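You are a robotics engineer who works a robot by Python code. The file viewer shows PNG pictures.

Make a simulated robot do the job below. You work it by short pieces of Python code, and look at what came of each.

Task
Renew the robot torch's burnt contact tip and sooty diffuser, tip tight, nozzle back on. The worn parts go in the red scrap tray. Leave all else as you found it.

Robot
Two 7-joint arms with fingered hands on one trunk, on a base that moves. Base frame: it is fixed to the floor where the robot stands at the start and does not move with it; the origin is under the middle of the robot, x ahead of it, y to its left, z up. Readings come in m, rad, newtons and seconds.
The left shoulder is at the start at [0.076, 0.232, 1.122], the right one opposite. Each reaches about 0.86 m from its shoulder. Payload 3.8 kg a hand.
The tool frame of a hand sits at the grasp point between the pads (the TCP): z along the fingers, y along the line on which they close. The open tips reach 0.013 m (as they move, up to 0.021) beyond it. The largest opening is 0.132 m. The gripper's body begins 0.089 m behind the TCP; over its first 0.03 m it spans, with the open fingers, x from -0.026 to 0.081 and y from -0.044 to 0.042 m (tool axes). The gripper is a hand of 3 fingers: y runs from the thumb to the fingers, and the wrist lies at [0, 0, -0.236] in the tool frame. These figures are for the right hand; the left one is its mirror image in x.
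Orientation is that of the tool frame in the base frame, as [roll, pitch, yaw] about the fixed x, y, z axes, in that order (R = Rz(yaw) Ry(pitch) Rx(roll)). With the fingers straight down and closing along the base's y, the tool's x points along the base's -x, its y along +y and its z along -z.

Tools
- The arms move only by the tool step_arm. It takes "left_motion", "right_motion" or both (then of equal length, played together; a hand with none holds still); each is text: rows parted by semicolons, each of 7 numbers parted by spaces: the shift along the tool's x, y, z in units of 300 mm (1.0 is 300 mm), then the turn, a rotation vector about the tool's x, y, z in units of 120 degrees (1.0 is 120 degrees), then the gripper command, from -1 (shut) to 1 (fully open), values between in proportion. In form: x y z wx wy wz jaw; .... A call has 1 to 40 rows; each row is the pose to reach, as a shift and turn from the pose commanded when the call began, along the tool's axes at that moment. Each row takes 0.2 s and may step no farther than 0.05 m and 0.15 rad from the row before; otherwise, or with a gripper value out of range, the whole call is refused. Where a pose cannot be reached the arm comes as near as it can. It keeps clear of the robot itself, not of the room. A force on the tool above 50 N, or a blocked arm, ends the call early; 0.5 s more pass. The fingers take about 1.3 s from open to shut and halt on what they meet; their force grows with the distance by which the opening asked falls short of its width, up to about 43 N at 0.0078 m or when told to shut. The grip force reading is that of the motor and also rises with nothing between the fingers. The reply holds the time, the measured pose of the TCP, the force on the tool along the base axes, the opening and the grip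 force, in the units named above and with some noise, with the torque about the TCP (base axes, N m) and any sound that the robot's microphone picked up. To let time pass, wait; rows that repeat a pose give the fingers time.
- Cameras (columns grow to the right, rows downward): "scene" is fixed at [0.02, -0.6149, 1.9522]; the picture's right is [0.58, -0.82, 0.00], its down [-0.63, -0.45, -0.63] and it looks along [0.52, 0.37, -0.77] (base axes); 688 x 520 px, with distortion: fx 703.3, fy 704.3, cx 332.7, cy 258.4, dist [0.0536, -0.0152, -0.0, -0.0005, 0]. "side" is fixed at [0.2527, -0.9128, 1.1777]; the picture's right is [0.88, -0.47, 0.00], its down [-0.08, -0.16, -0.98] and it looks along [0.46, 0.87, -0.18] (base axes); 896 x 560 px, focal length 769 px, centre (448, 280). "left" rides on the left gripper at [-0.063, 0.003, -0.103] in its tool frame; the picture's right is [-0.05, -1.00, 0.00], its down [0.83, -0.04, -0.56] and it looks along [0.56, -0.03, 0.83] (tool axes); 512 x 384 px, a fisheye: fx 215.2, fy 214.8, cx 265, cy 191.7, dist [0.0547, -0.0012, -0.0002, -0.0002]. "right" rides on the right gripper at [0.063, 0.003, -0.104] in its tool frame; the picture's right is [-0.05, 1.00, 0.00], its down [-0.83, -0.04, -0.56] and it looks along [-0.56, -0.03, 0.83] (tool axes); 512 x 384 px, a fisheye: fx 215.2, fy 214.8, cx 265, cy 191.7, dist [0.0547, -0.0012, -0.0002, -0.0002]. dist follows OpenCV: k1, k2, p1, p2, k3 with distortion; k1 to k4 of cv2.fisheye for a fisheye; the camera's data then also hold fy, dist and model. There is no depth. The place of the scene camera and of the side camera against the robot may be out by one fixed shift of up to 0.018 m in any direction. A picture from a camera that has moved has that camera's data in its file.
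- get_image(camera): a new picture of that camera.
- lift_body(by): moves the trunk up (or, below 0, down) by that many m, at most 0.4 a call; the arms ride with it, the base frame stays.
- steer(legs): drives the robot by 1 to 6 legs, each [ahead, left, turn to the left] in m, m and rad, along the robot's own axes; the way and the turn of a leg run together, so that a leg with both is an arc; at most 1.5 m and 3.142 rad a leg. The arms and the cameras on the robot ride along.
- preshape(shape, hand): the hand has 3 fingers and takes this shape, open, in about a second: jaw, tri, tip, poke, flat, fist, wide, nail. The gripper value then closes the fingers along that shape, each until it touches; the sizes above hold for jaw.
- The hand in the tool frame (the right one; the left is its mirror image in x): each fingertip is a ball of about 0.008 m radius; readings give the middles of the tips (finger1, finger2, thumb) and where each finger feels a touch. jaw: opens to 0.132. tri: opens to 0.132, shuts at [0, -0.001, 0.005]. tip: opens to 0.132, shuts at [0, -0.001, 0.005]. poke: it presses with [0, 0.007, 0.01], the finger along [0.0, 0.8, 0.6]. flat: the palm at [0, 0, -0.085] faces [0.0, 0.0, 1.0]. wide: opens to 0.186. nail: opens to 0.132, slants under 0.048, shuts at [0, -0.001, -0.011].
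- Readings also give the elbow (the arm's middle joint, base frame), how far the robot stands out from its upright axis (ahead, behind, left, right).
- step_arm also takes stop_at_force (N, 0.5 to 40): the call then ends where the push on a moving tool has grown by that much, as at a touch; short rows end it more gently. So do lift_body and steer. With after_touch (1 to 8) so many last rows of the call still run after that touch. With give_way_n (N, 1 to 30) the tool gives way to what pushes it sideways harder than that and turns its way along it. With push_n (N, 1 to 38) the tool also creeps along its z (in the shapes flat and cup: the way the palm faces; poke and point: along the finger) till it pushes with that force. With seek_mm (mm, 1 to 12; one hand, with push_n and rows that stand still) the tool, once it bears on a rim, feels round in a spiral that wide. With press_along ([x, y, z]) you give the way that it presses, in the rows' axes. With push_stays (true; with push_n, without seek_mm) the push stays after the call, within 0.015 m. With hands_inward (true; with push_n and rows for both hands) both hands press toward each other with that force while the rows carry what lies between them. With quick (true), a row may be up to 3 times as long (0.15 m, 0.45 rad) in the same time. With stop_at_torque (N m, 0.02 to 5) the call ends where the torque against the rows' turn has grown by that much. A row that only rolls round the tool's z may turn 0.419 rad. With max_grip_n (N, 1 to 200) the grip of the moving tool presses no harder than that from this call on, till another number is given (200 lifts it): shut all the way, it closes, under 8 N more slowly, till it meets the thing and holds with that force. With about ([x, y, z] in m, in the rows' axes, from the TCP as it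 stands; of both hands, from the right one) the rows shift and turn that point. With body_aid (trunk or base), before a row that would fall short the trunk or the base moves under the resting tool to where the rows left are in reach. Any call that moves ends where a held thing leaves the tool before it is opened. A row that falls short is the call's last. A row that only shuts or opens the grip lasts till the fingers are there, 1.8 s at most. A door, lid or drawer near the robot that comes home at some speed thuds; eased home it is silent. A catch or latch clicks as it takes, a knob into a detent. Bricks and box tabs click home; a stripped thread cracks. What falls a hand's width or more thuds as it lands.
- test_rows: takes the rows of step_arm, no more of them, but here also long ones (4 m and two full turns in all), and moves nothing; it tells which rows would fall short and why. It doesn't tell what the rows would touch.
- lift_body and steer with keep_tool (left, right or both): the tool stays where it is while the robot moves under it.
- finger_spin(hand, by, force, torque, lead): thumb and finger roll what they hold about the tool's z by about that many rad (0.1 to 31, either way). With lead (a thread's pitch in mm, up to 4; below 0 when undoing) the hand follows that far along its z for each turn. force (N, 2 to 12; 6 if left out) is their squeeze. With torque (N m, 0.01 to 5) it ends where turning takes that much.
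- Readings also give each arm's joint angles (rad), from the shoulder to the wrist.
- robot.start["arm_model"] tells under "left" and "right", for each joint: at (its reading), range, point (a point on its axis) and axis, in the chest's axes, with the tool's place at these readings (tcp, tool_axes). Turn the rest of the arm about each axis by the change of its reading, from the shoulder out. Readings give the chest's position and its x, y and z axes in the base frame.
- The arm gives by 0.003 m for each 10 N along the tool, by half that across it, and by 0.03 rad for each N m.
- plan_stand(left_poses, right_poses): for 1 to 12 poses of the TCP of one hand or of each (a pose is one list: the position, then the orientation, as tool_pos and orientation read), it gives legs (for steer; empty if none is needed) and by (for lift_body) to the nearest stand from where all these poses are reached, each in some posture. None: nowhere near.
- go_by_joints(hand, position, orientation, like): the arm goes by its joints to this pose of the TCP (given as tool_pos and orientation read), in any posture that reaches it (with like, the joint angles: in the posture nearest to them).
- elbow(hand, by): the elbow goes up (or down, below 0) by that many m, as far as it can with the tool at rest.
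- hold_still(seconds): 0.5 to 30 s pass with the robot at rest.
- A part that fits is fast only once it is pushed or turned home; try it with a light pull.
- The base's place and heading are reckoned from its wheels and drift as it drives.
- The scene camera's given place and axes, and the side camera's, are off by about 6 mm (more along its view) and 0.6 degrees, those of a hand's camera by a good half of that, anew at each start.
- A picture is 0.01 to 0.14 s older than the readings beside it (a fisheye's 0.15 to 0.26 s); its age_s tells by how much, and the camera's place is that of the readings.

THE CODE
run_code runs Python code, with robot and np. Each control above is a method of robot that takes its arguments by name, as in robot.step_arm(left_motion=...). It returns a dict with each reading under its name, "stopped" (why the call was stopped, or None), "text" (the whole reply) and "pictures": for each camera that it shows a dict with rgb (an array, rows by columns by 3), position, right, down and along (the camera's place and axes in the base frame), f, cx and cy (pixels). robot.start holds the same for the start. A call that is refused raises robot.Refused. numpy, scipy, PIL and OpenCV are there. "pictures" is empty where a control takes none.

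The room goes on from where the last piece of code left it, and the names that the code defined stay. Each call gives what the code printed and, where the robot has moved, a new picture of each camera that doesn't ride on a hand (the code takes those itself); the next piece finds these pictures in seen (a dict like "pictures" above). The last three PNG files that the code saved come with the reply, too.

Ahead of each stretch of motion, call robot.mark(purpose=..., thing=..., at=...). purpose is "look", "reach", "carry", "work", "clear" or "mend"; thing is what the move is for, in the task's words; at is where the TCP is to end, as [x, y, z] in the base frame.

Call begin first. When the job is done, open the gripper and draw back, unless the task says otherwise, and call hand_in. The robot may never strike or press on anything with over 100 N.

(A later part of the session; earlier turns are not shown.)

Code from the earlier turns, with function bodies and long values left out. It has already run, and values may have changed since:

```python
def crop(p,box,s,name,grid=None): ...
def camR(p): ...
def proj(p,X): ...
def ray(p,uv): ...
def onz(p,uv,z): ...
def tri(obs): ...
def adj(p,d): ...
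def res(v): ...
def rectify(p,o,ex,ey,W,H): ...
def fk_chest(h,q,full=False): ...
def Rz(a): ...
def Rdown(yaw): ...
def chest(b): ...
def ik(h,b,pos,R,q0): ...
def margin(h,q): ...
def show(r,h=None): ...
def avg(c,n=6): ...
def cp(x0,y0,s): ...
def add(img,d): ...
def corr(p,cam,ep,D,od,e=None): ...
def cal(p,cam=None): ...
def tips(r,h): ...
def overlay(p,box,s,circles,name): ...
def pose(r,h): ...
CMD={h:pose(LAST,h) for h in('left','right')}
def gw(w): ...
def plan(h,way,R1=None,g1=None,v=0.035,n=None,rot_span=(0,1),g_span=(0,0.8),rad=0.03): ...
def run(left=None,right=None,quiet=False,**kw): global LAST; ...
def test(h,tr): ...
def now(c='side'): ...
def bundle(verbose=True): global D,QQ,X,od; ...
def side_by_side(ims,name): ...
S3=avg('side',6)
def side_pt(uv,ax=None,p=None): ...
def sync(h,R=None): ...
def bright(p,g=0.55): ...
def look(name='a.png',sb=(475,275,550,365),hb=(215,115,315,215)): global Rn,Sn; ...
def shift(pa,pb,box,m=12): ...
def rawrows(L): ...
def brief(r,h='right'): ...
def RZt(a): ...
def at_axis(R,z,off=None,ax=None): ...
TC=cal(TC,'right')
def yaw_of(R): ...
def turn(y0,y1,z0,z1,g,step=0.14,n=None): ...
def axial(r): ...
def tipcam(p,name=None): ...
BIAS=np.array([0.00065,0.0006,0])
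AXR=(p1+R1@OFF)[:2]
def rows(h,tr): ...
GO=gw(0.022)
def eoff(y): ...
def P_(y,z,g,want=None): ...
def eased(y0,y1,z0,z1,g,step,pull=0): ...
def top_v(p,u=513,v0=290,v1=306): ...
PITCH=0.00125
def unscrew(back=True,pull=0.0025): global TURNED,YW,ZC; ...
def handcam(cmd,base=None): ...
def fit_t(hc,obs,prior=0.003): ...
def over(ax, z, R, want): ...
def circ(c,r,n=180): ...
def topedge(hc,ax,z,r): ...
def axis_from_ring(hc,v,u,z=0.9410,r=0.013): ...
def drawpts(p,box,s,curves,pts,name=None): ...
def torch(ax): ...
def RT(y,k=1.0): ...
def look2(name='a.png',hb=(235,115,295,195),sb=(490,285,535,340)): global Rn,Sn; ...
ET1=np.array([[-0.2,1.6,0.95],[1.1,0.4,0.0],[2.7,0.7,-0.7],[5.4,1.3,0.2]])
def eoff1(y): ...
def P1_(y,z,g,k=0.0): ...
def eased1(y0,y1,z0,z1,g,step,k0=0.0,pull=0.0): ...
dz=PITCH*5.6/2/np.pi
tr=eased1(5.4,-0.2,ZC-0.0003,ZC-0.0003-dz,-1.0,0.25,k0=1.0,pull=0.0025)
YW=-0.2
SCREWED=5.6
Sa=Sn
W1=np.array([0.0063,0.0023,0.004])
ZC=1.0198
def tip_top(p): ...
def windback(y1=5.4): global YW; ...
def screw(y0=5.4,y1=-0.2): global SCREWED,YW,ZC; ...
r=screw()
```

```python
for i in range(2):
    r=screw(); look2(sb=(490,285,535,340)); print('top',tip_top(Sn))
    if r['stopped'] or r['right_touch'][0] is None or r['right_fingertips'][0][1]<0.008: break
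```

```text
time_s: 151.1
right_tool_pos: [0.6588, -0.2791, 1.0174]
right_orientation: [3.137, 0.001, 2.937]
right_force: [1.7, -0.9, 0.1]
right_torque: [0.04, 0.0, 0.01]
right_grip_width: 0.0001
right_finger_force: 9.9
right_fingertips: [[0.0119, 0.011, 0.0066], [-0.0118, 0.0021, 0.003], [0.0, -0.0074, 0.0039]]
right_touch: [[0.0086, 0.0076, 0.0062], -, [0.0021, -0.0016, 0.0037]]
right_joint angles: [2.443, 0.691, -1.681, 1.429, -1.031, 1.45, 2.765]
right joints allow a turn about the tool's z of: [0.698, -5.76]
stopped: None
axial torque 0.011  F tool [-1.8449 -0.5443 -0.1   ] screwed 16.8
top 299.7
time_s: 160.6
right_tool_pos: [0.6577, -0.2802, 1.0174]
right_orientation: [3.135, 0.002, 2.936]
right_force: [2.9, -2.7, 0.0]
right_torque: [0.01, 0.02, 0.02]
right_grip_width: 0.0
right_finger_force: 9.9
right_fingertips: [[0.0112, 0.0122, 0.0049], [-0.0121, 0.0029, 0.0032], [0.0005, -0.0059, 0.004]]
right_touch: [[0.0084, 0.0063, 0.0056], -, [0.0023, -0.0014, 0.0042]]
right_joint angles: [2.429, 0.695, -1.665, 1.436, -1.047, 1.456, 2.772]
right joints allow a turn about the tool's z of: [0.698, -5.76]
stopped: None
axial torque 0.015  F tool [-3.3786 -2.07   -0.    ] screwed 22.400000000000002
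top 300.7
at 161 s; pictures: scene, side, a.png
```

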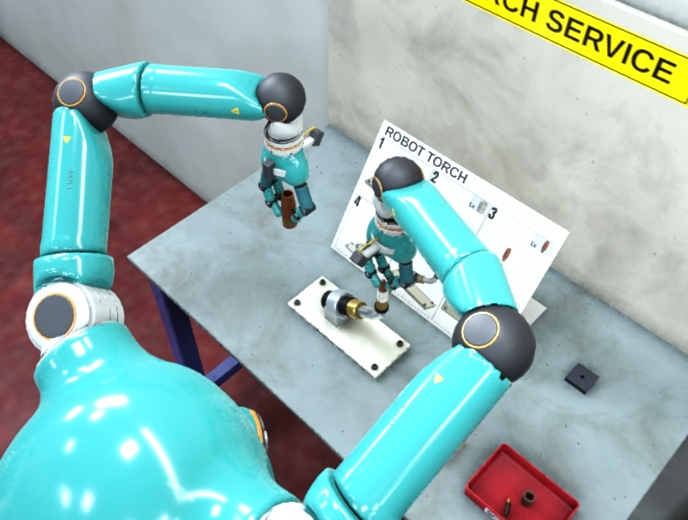

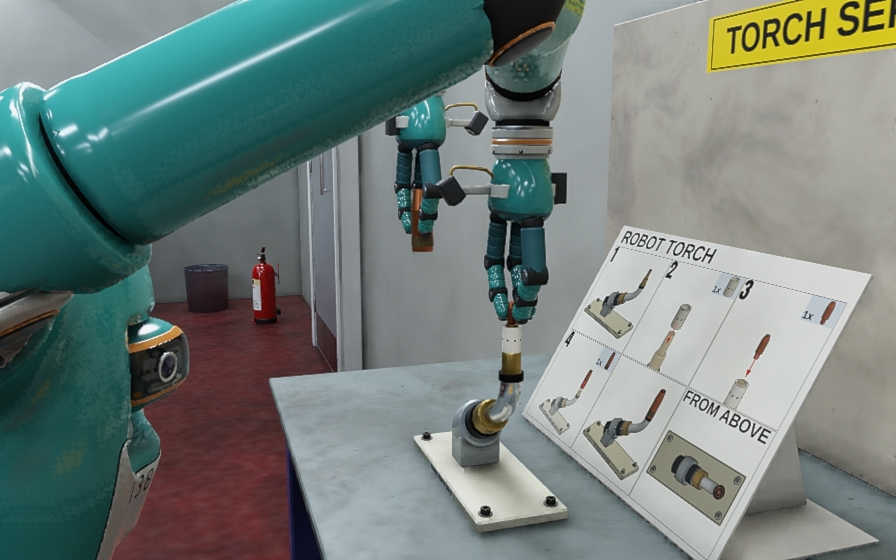

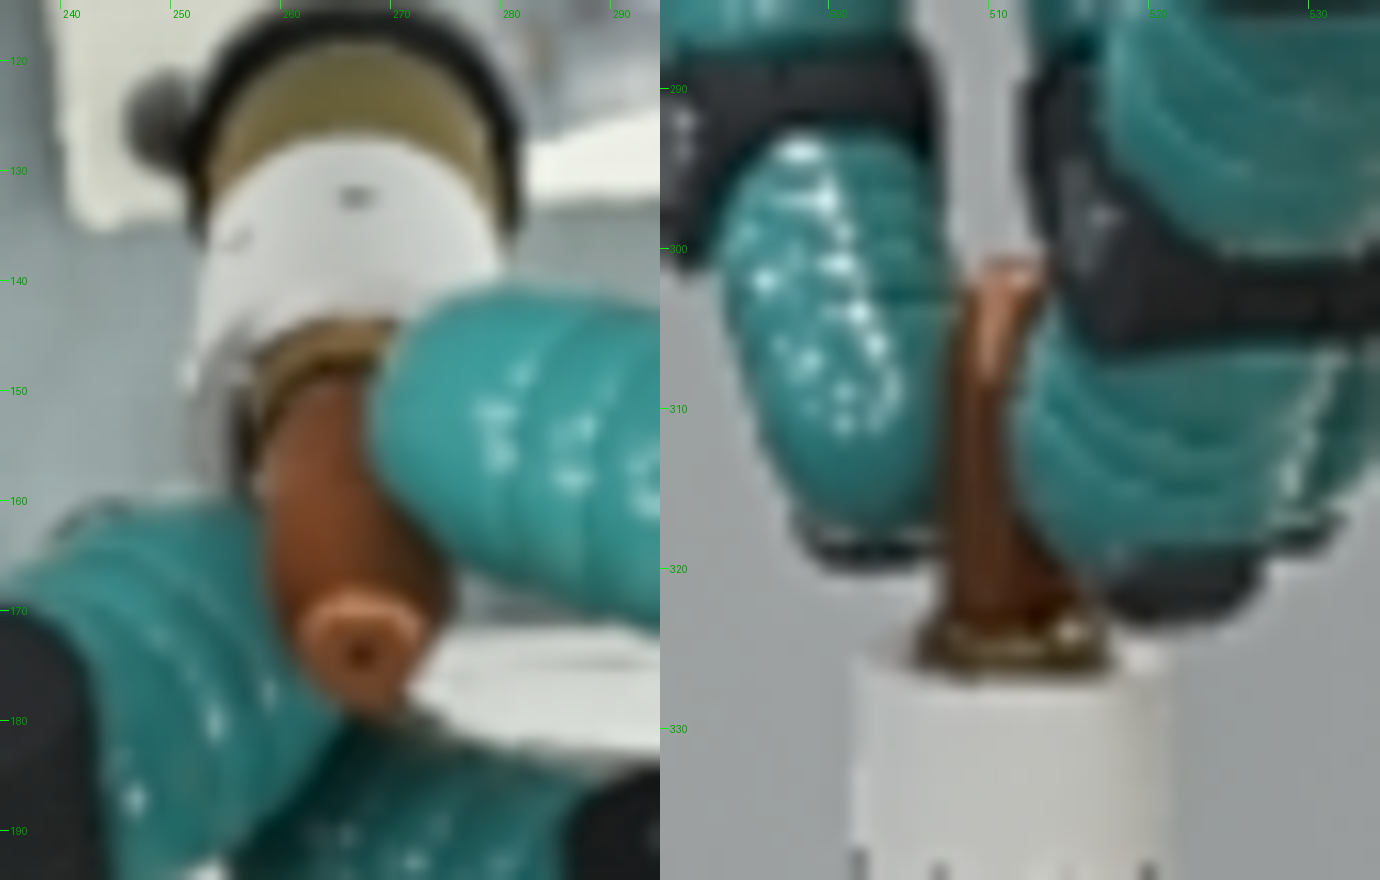

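```python
ET1[0]=[-0.2,0.8,0.4]
ZC=1.0168; windback(5.4)
tr=[P1_(5.4,ZC,-1.0)]+[P1_(5.4-0.14*k,ZC-0.14*k*PITCH/2/np.pi,-1.0) for k in range(1,40)]
r=run(right=tr,quiet=True,max_grip_n=12,stop_at_torque=0.09); brief(r)
def unwrap_yaw(r,near):
    y=yaw_of(pose(r,'right')[1]); return y+2*np.pi*np.round((near-y)/2/np.pi)
yq=2.67-r['right_joint angles'][6]; YW=unwrap_yaw(r,yq); print('yaw',YW,axial(r))
look2(sb=(490,285,535,340))
```

```text
time_s: 175.3
right_tool_pos: [0.6554, -0.2794, 1.0161]
right_orientation: [-3.137, -0.001, 3.077]
right_force: [-9.1, -3.9, -0.2]
right_torque: [0.0, 0.06, 0.05]
right_grip_width: 0.0
right_finger_force: 11.8
right_fingertips: [[0.0119, 0.0048, 0.0041], [-0.0118, 0.0019, 0.0014], [-0.0001, -0.0068, 0.0032]]
right_touch: [[0.0061, 0.0043, 0.0028], -, [-0.0011, -0.0008, 0.0037]]
right_joint angles: [2.412, 0.691, -1.642, 1.438, -1.065, 1.475, 2.642]
right joints allow a turn about the tool's z of: [0.873, -5.76]
stopped: None
yaw -0.06459265358979331 axial torque 0.002  F tool [ 8.8498 -4.4387  0.2   ]
at 175 s; pictures: scene, side, a.png
```

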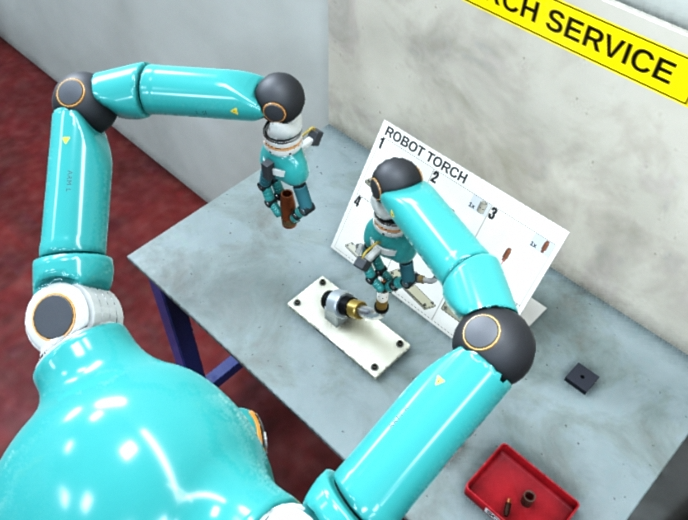

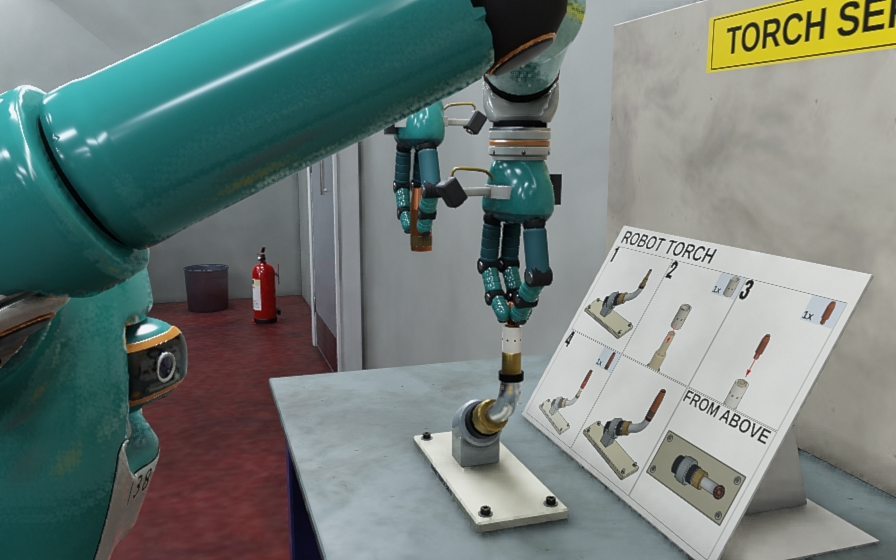

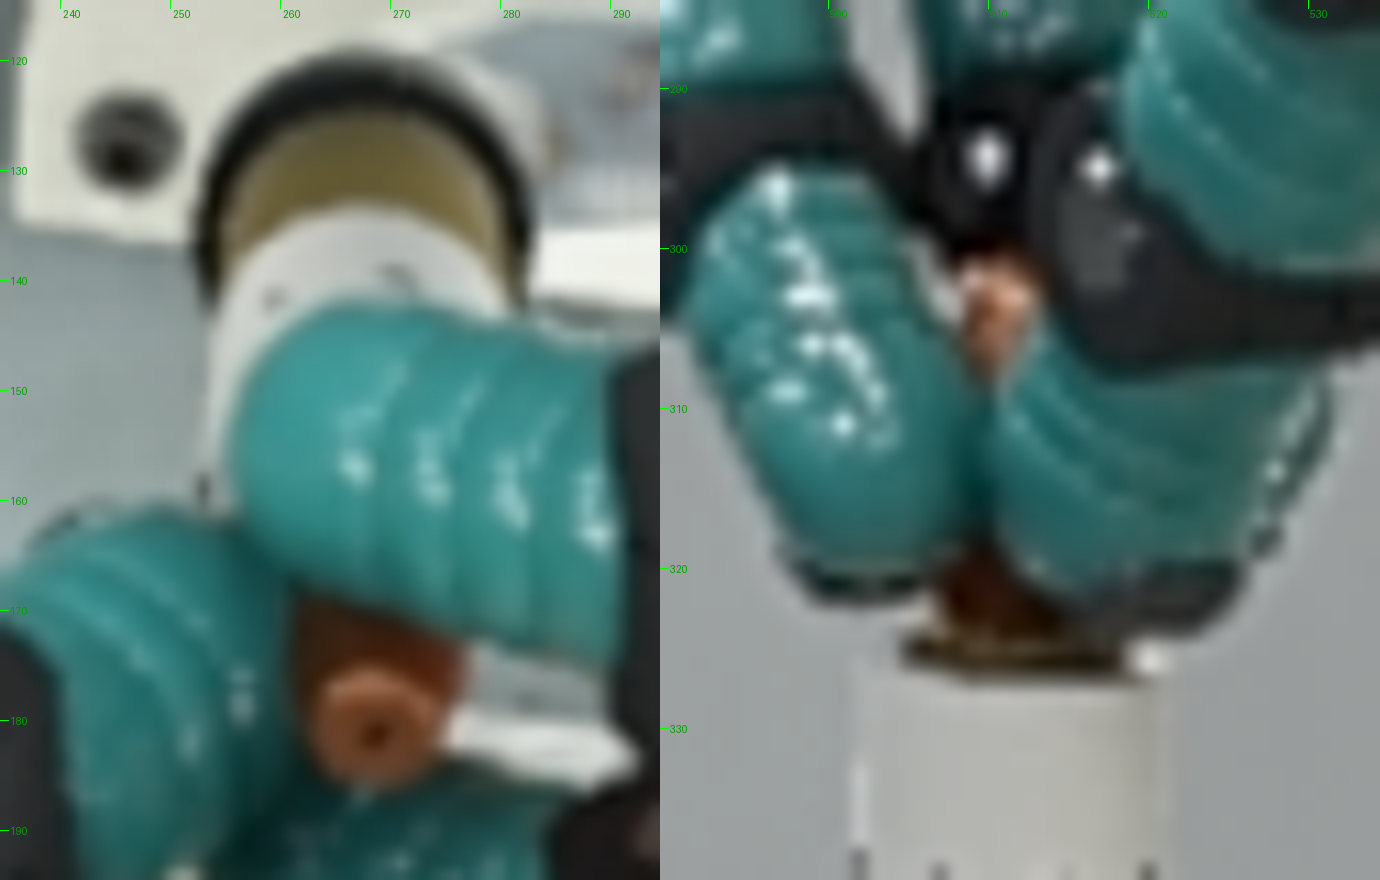

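```python
robot.mark(purpose='mend',thing='new contact tip',at=P1_(4.24,1.016,GO)[0].tolist())
YW=-0.06; ZC=1.016; p,R=CMD['right']
tr=[(p,R,GO)]+eased1(YW,4.24,p[2],ZC,GO,0.42); r=run(right=tr+[tr[-1]]*2,quiet=True,quick=True); YW=4.24; brief(r)
Rn=avg('right',6); Sn=avg('side',10); print('top',tip_top(Sn))
side_by_side([crop(bright(Rn,0.8),(235,115,295,195),8,None,10),crop(bright(Sn,0.8),(498,292,526,335),16,None,10),crop(bright(S3,0.8),(498,292,526,335),16,None,10)],'a.png')
print(Sn['rgb'][298:306,511],S3['rgb'][298:306,511])
```

```text
time_s: 180.3
right_tool_pos: [0.6486, -0.2785, 1.0151]
right_orientation: [-3.141, 0.001, 1.102]
right_force: [-0.3, 0.5, -0.1]
right_mean force: [0.04, -0.61, -0.29]
right_torque: [-0.01, 0.02, -0.01]
right_grip_width: 0.0226
right_finger_force: 0.2
right_fingertips: [[0.0116, 0.0194, 0.0045], [-0.0121, 0.0191, 0.0047], [0.0006, -0.0198, 0.0046]]
right_joint angles: [2.157, 0.67, -1.213, 1.471, -1.344, 1.742, -1.538]
right joints allow a turn about the tool's z of: [5.236, -1.396]
stopped: None
top 301.79
[[140 146 146]
 [140 145 145]
 [146 145 143]
 [173 161 154]
 [190 163 150]
 [113  78  61]
 [ 77  41  23]
 [ 85  49  31]] [[140 145 145]
 [140 145 145]
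 [142 147 147]
 [145 148 148]
 [ 99  98  97]
 [ 51  44  43]
 [ 35  27  24]
 [ 38  29  25]]
at 180 s; pictures: scene, side, a.png
```

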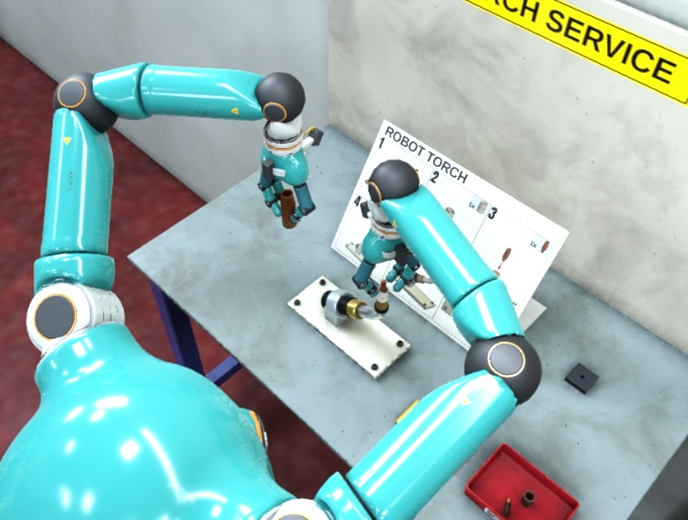

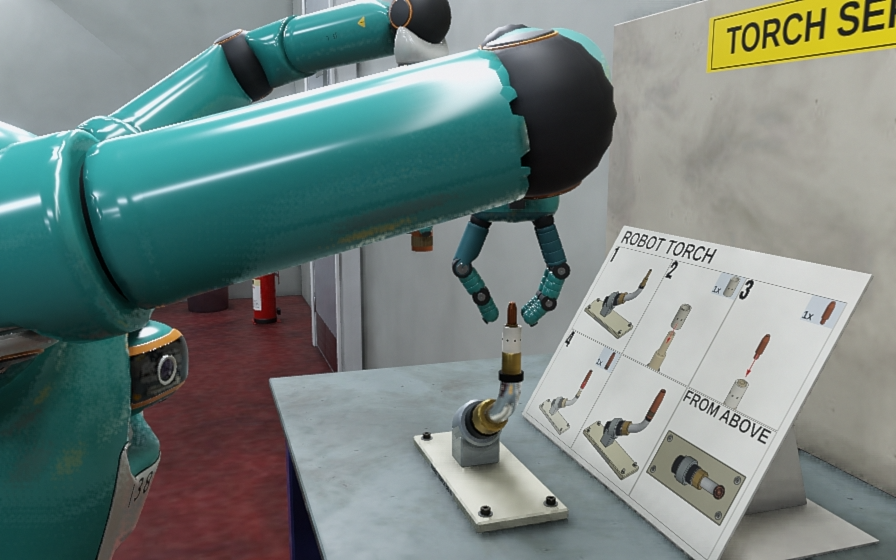

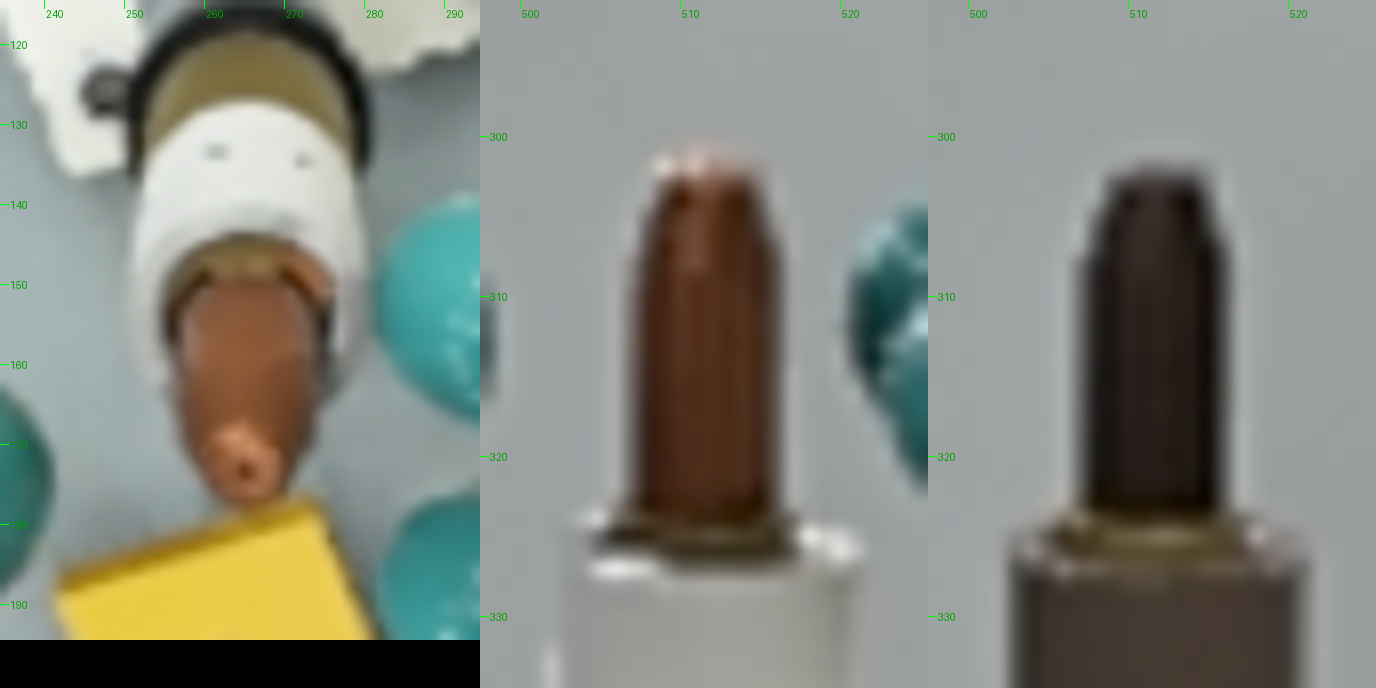

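```python
h=onz(TC,(265.0,173.25),-0.006)+BIAS; print('tip in tool',h)
p1,R1=CMD['right']; AXT=(p1+R1@h)[:2]; print(AXT,AXR+(Rdown(4.24)@eoff1(4.24))[:2])
W1=np.array([0.0064,0.0031,0.004]); OFF=W1.copy()
def PT(y,g,z=1.016): R=Rdown(y); return (over(AXT,z,R,W1),R,g)
robot.mark(purpose='work',thing='new contact tip',at=PT(3.8,-1)[0].tolist())
tr=[PT(4.24,GO),PT(4.24,-1.0),PT(4.24,-1.0),PT(4.24,-1.0),PT(4.24,-1.0)]+[PT(4.24-0.1*k,-1.0) for k in range(1,4)]
r=run(right=tr,quiet=True,max_grip_n=35); YW=3.94; brief(r); print(axial(r))
look2(sb=(490,285,535,340))
```

```text
tip in tool [ 0.0061  0.0022 -0.006 ]
[ 0.6547 -0.2755] [ 0.6549 -0.2754]
time_s: 183.2
right_tool_pos: [0.6468, -0.2759, 1.0153]
right_orientation: [3.141, -0.001, 0.801]
right_force: [-1.9, 1.3, 0.3]
right_torque: [0.0, -0.03, 0.09]
right_grip_width: 0.0009
right_finger_force: 35.0
right_fingertips: [[0.0112, 0.0126, 0.0049], [-0.0124, -0.0025, 0.0009], [0.0, -0.0045, 0.0024]]
right_touch: [[0.0088, 0.0079, 0.0055], -, [0.0004, -0.0003, 0.0019]]
right_joint angles: [2.166, 0.674, -1.229, 1.485, -1.333, 1.726, -1.229]
right joints allow a turn about the tool's z of: [4.363, -1.745]
stopped: None
axial torque 0.077  F tool [-0.3948 -2.2681 -0.3   ]
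at 183 s; pictures: scene, side, a.png
```

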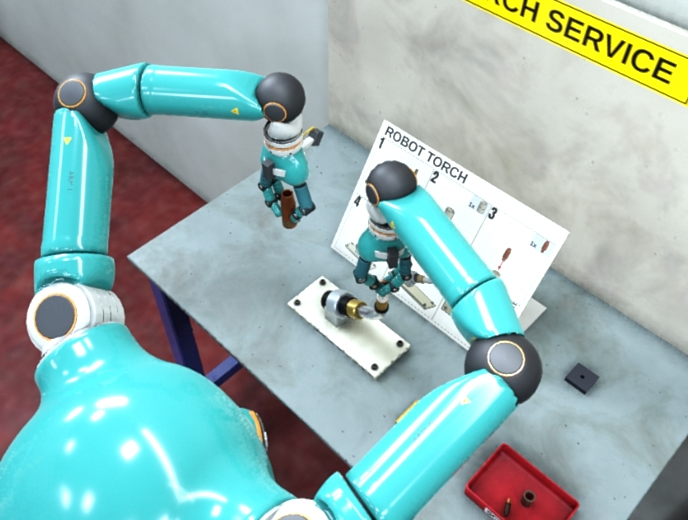

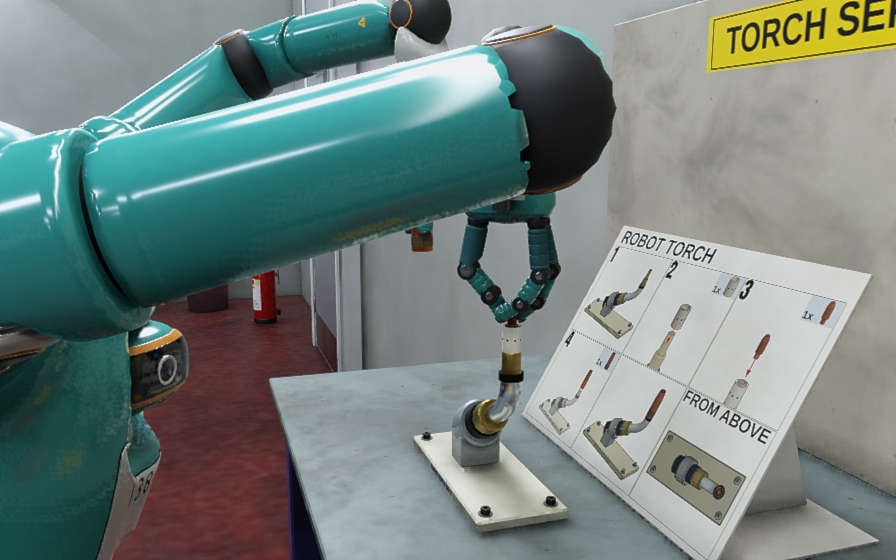

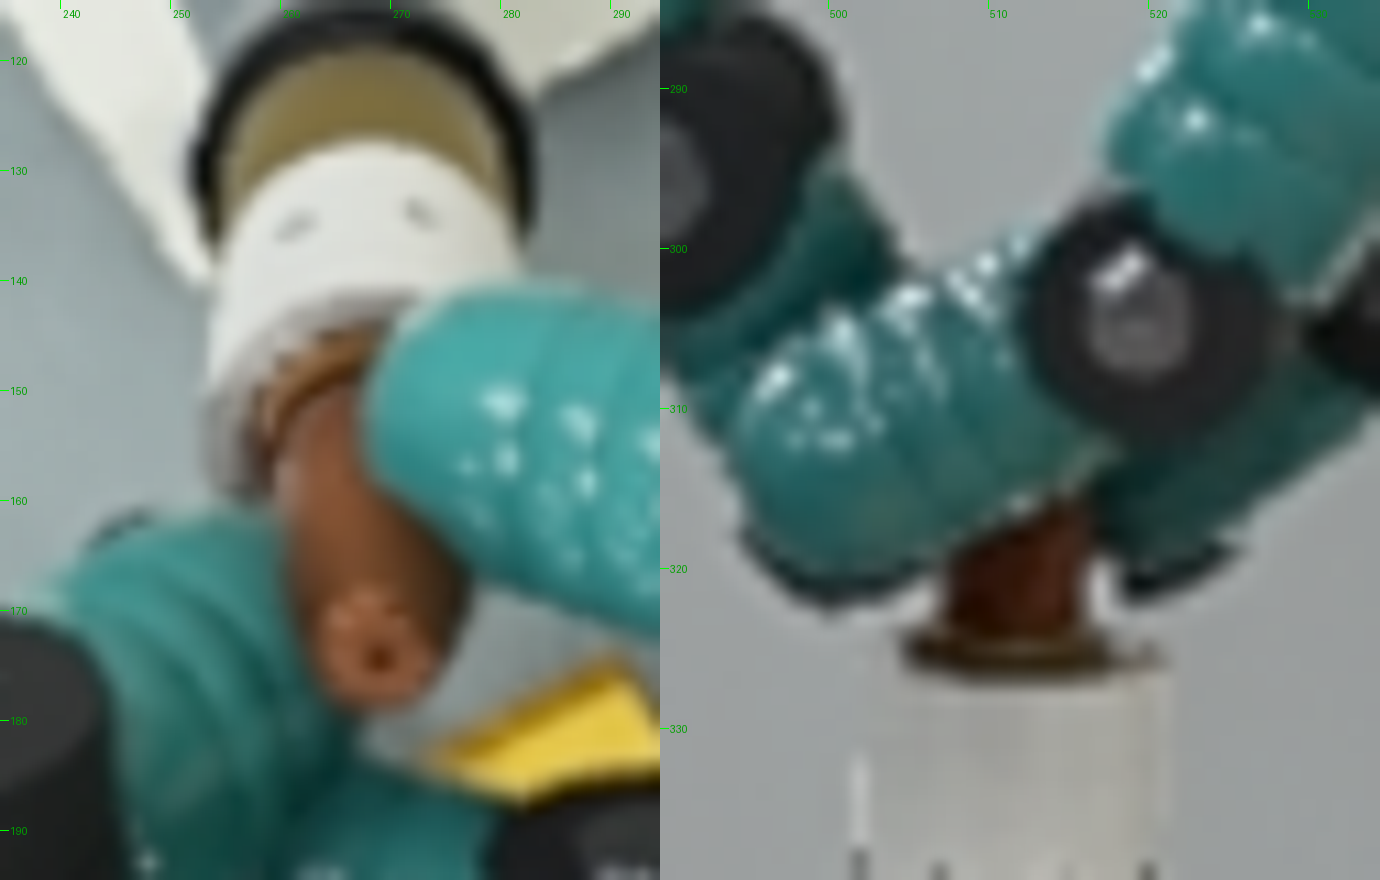

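```python
r=run(right=[PT(YW-0.085*k,-1.0) for k in range(1,4)],quiet=True); YW-=0.255; brief(r); print(axial(r))
look2(sb=(490,285,535,340))
```

```text
time_s: 184.2
right_tool_pos: [0.6461, -0.2741, 1.0143]
right_orientation: [3.138, -0.003, 0.546]
right_force: [-1.2, 2.6, 0.0]
right_torque: [-0.02, -0.08, 0.12]
right_grip_width: 0.0004
right_finger_force: 34.6
right_fingertips: [[0.0112, 0.0126, 0.0049], [-0.0124, -0.0025, 0.0009], [0.0002, -0.0047, 0.0016]]
right_touch: [[0.0081, 0.0088, 0.0048], -, [0.0009, -0.0007, 0.0019]]
right_joint angles: [2.178, 0.672, -1.244, 1.485, -1.326, 1.714, -0.97]
right joints allow a turn about the tool's z of: [4.538, -1.92]
stopped: None
axial torque 0.101  F tool [ 0.3172 -2.8459 -0.    ]
at 184 s; pictures: scene, side, a.png
```

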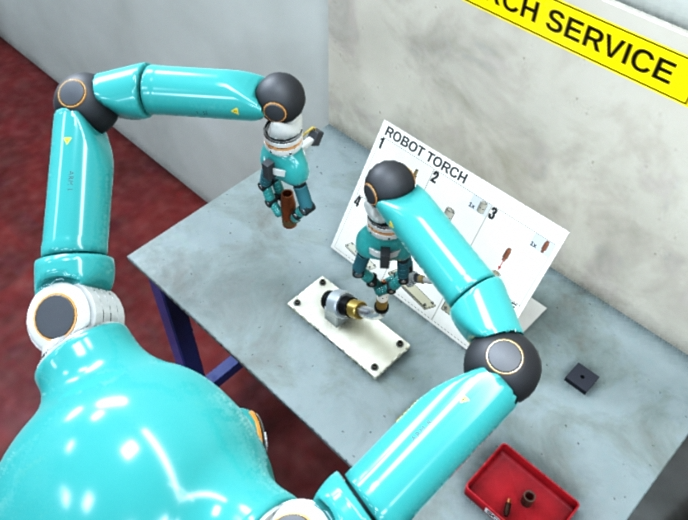

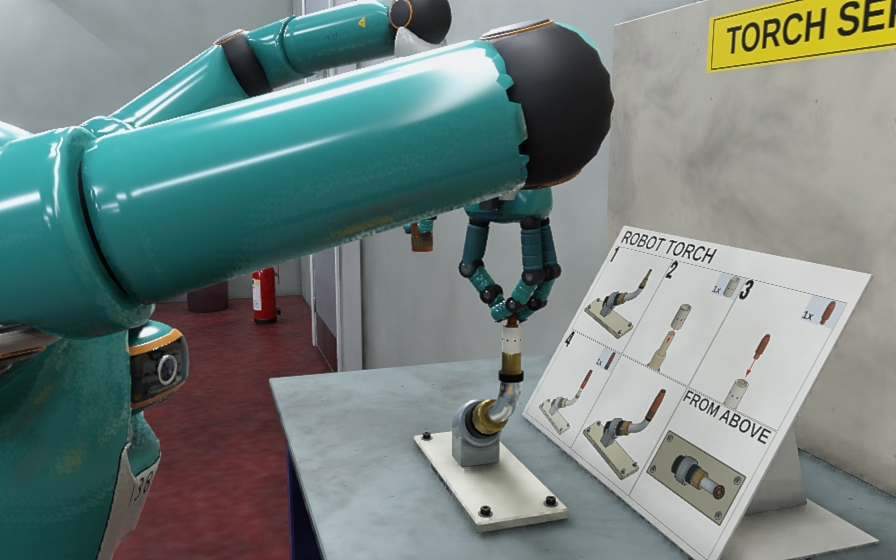

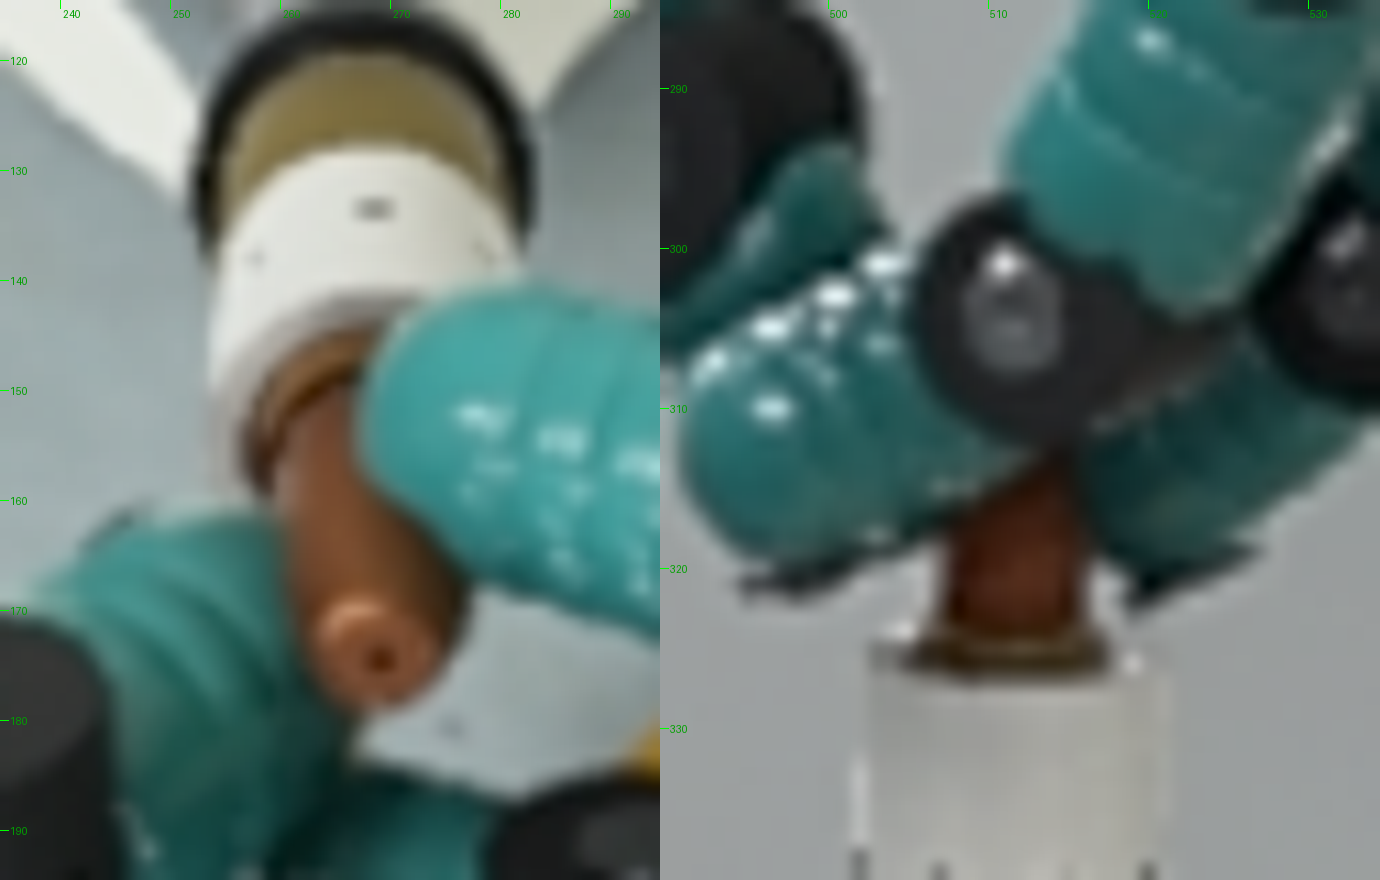

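```python
r=run(right=[PT(YW-0.085*k,-1.0) for k in range(1,5)],quiet=True,max_grip_n=200,stop_at_torque=0.15); YW-=0.34; brief(r); print(axial(r))
look2(sb=(490,285,535,340))
```

```text
time_s: 185.3
right_tool_pos: [0.6474, -0.2723, 1.015]
right_orientation: [-3.14, -0.006, 0.208]
right_force: [5.0, 5.1, -0.8]
right_torque: [0.04, -0.06, 0.15]
right_grip_width: 0.0004
right_finger_force: 42.8
right_fingertips: [[0.0122, 0.0105, 0.0045], [-0.0117, -0.0036, -0.0001], [-0.0001, -0.0037, 0.0027]]
right_touch: [[0.0088, 0.0077, 0.0048], -, [0.0004, -0.0007, 0.0018]]
right_joint angles: [2.192, 0.67, -1.264, 1.478, -1.312, 1.698, -0.635]
right joints allow a turn about the tool's z of: [4.189, -2.269]
stopped: None
axial torque 0.106  F tool [ 5.9272 -3.9848  0.8   ]
at 185 s; pictures: scene, side, a.png
```

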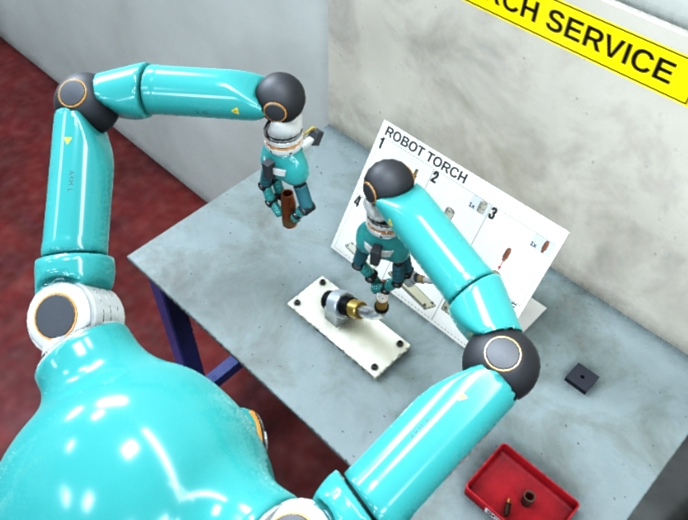

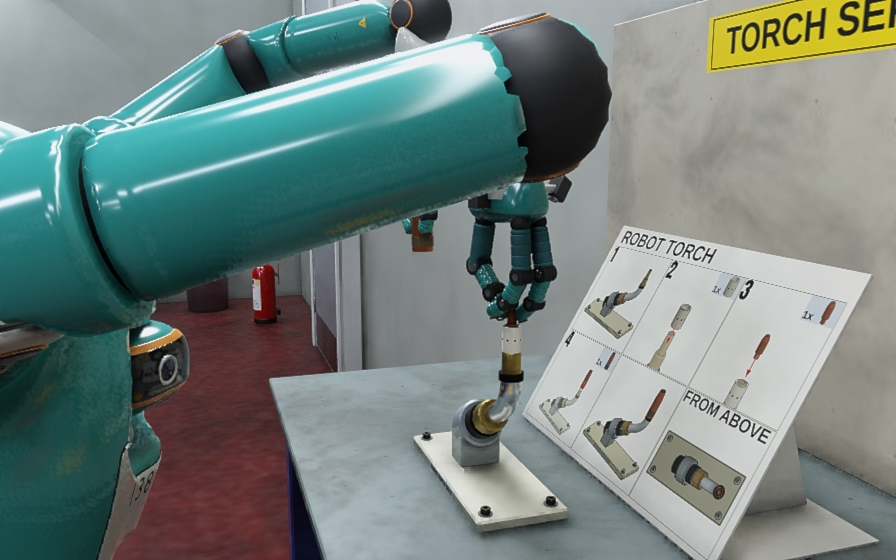

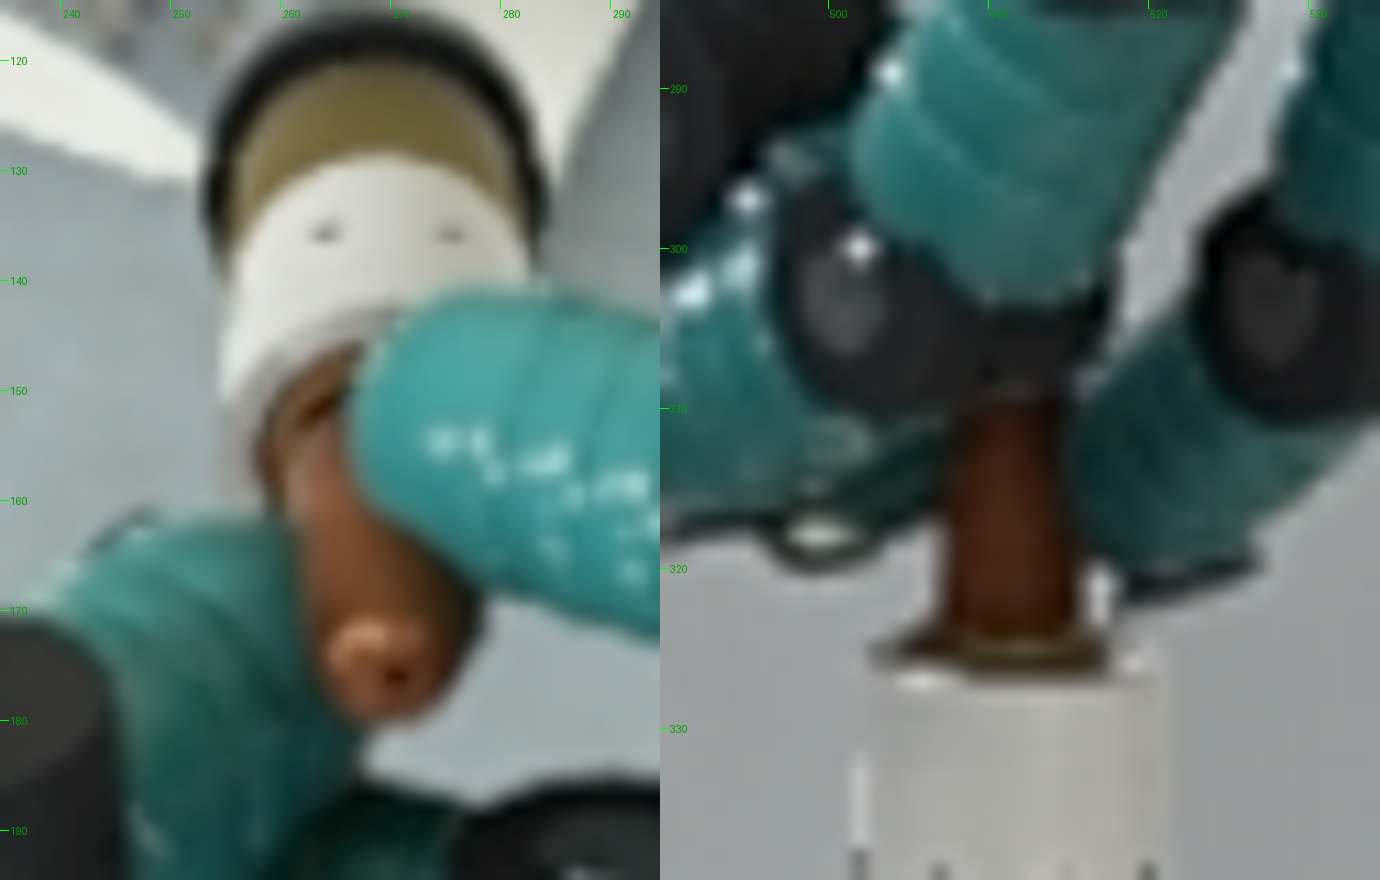

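```python
W1=np.array([0.0066,0.0037,0.004]); OFF=W1.copy(); p,R=CMD['right']; g=gw(0.018)
ys=np.linspace(YW,4.24,8)[1:]
tr=[(p,R,g)]+[PT(y,g) for y in ys]+[PT(4.24,-1.0)]*3+[PT(4.24-0.1*k,-1.0) for k in range(1,5)]
r=run(right=tr,quiet=True,max_grip_n=38); YW=3.84; brief(r); print(axial(r))
look2(sb=(490,285,535,340))
```

```text
time_s: 191.7
right_tool_pos: [0.6458, -0.2762, 1.0157]
right_orientation: [-3.142, -0.002, 0.698]
right_force: [3.8, 1.1, -0.4]
right_torque: [-0.04, -0.04, 0.06]
right_grip_width: 0.0004
right_finger_force: 26.8
right_fingertips: [[0.012, 0.0119, 0.0041], [-0.0114, 0.0016, 0.003], [0.0007, -0.0057, 0.0031]]
right_touch: [[0.0087, 0.0079, 0.0056], -, [0.0007, -0.001, 0.003]]
right_joint angles: [2.155, 0.67, -1.21, 1.487, -1.346, 1.74, -1.121]
right joints allow a turn about the tool's z of: [4.712, -1.92]
stopped: None
axial torque 0.057  F tool [3.6176 1.6009 0.4   ]
at 192 s; pictures: scene, side, a.png
```

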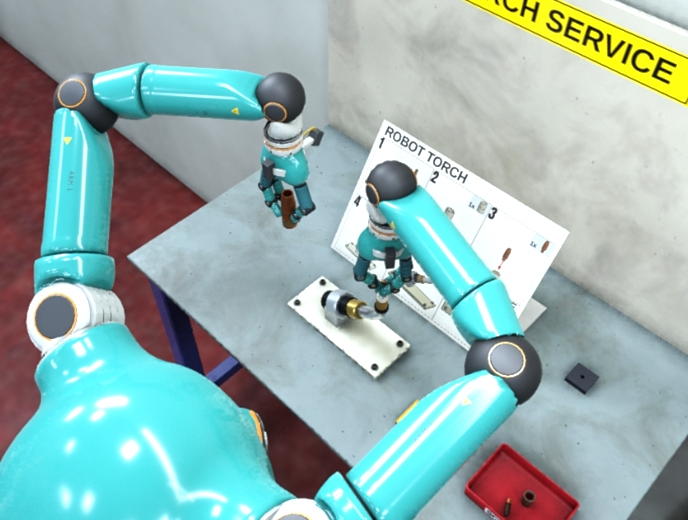

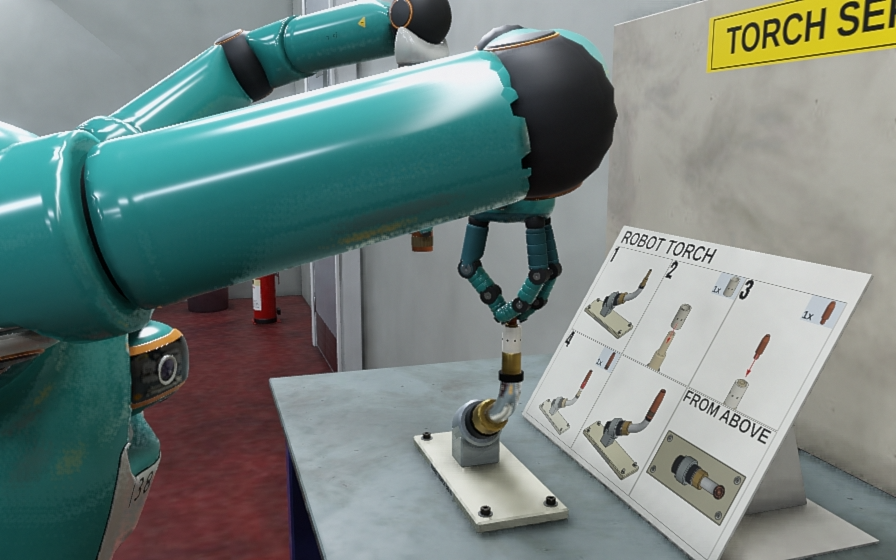

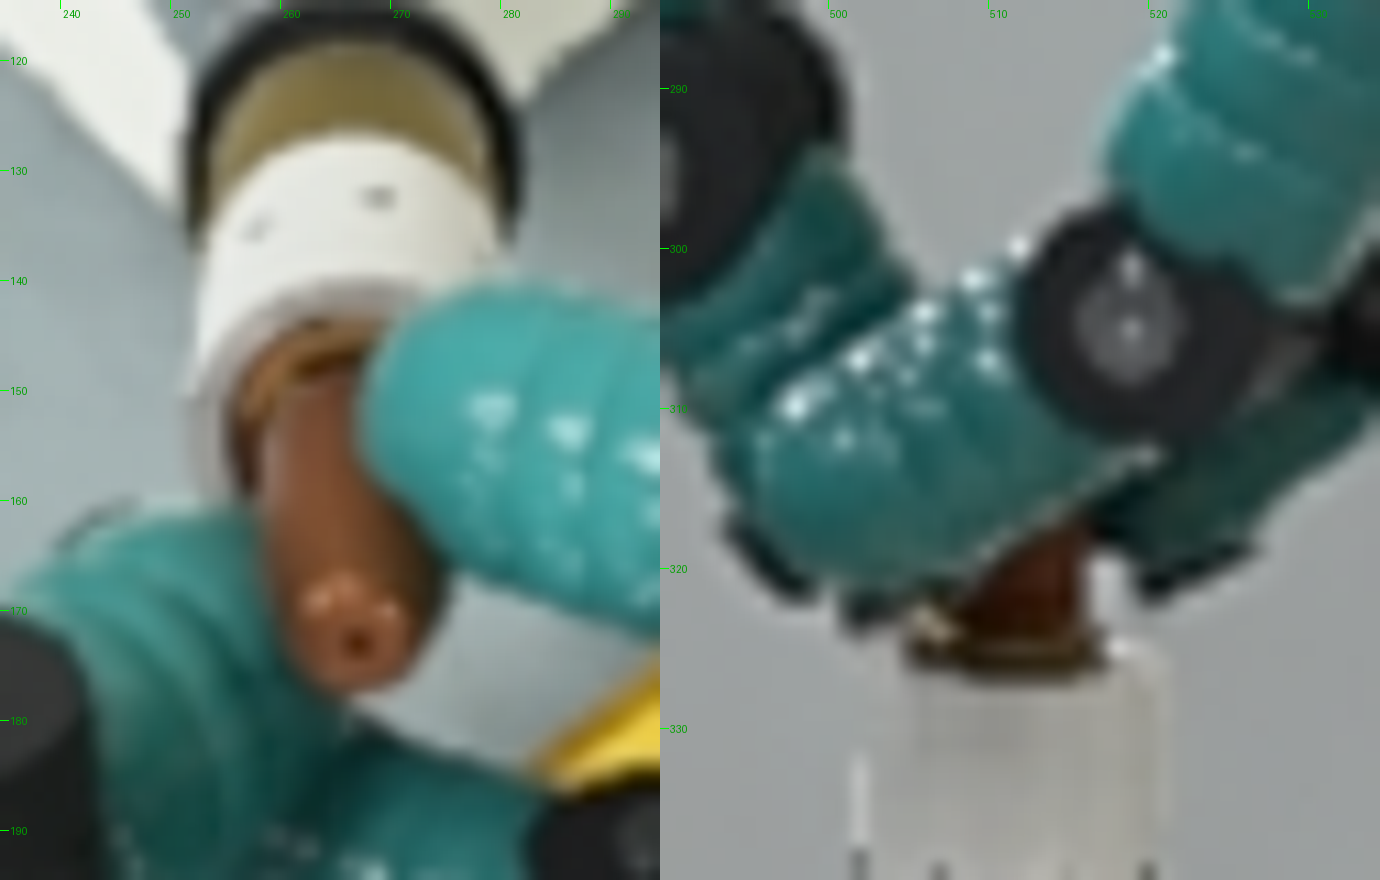

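```python
tr=[PT(YW,-1.0)]*2+[PT(YW-0.085*k,-1.0) for k in range(1,5)]
r=run(right=tr,quiet=True,max_grip_n=200,stop_at_torque=0.16); YW-=0.34; brief(r); print(axial(r))
look2(sb=(490,285,535,340))
```

```text
time_s: 193.8
right_tool_pos: [0.6462, -0.2758, 1.0153]
right_orientation: [-3.141, -0.001, 0.358]
right_force: [-3.0, -2.0, 0.7]
right_torque: [-0.05, -0.06, 0.02]
right_grip_width: 0.0002
right_finger_force: 43.2
right_fingertips: [[0.012, 0.0119, 0.0041], [-0.0116, -0.0041, 0.0004], [0.0002, -0.0042, 0.0022]]
right_touch: [[0.0104, 0.0067, 0.0045], -, [0.0019, -0.0019, 0.0017]]
right_joint angles: [2.162, 0.67, -1.244, 1.487, -1.33, 1.71, -0.784]
right joints allow a turn about the tool's z of: [4.363, -2.094]
stopped: None
axial torque 0.038  F tool [-3.5109  0.8206 -0.7   ]
at 194 s; pictures: scene, side, a.png
```

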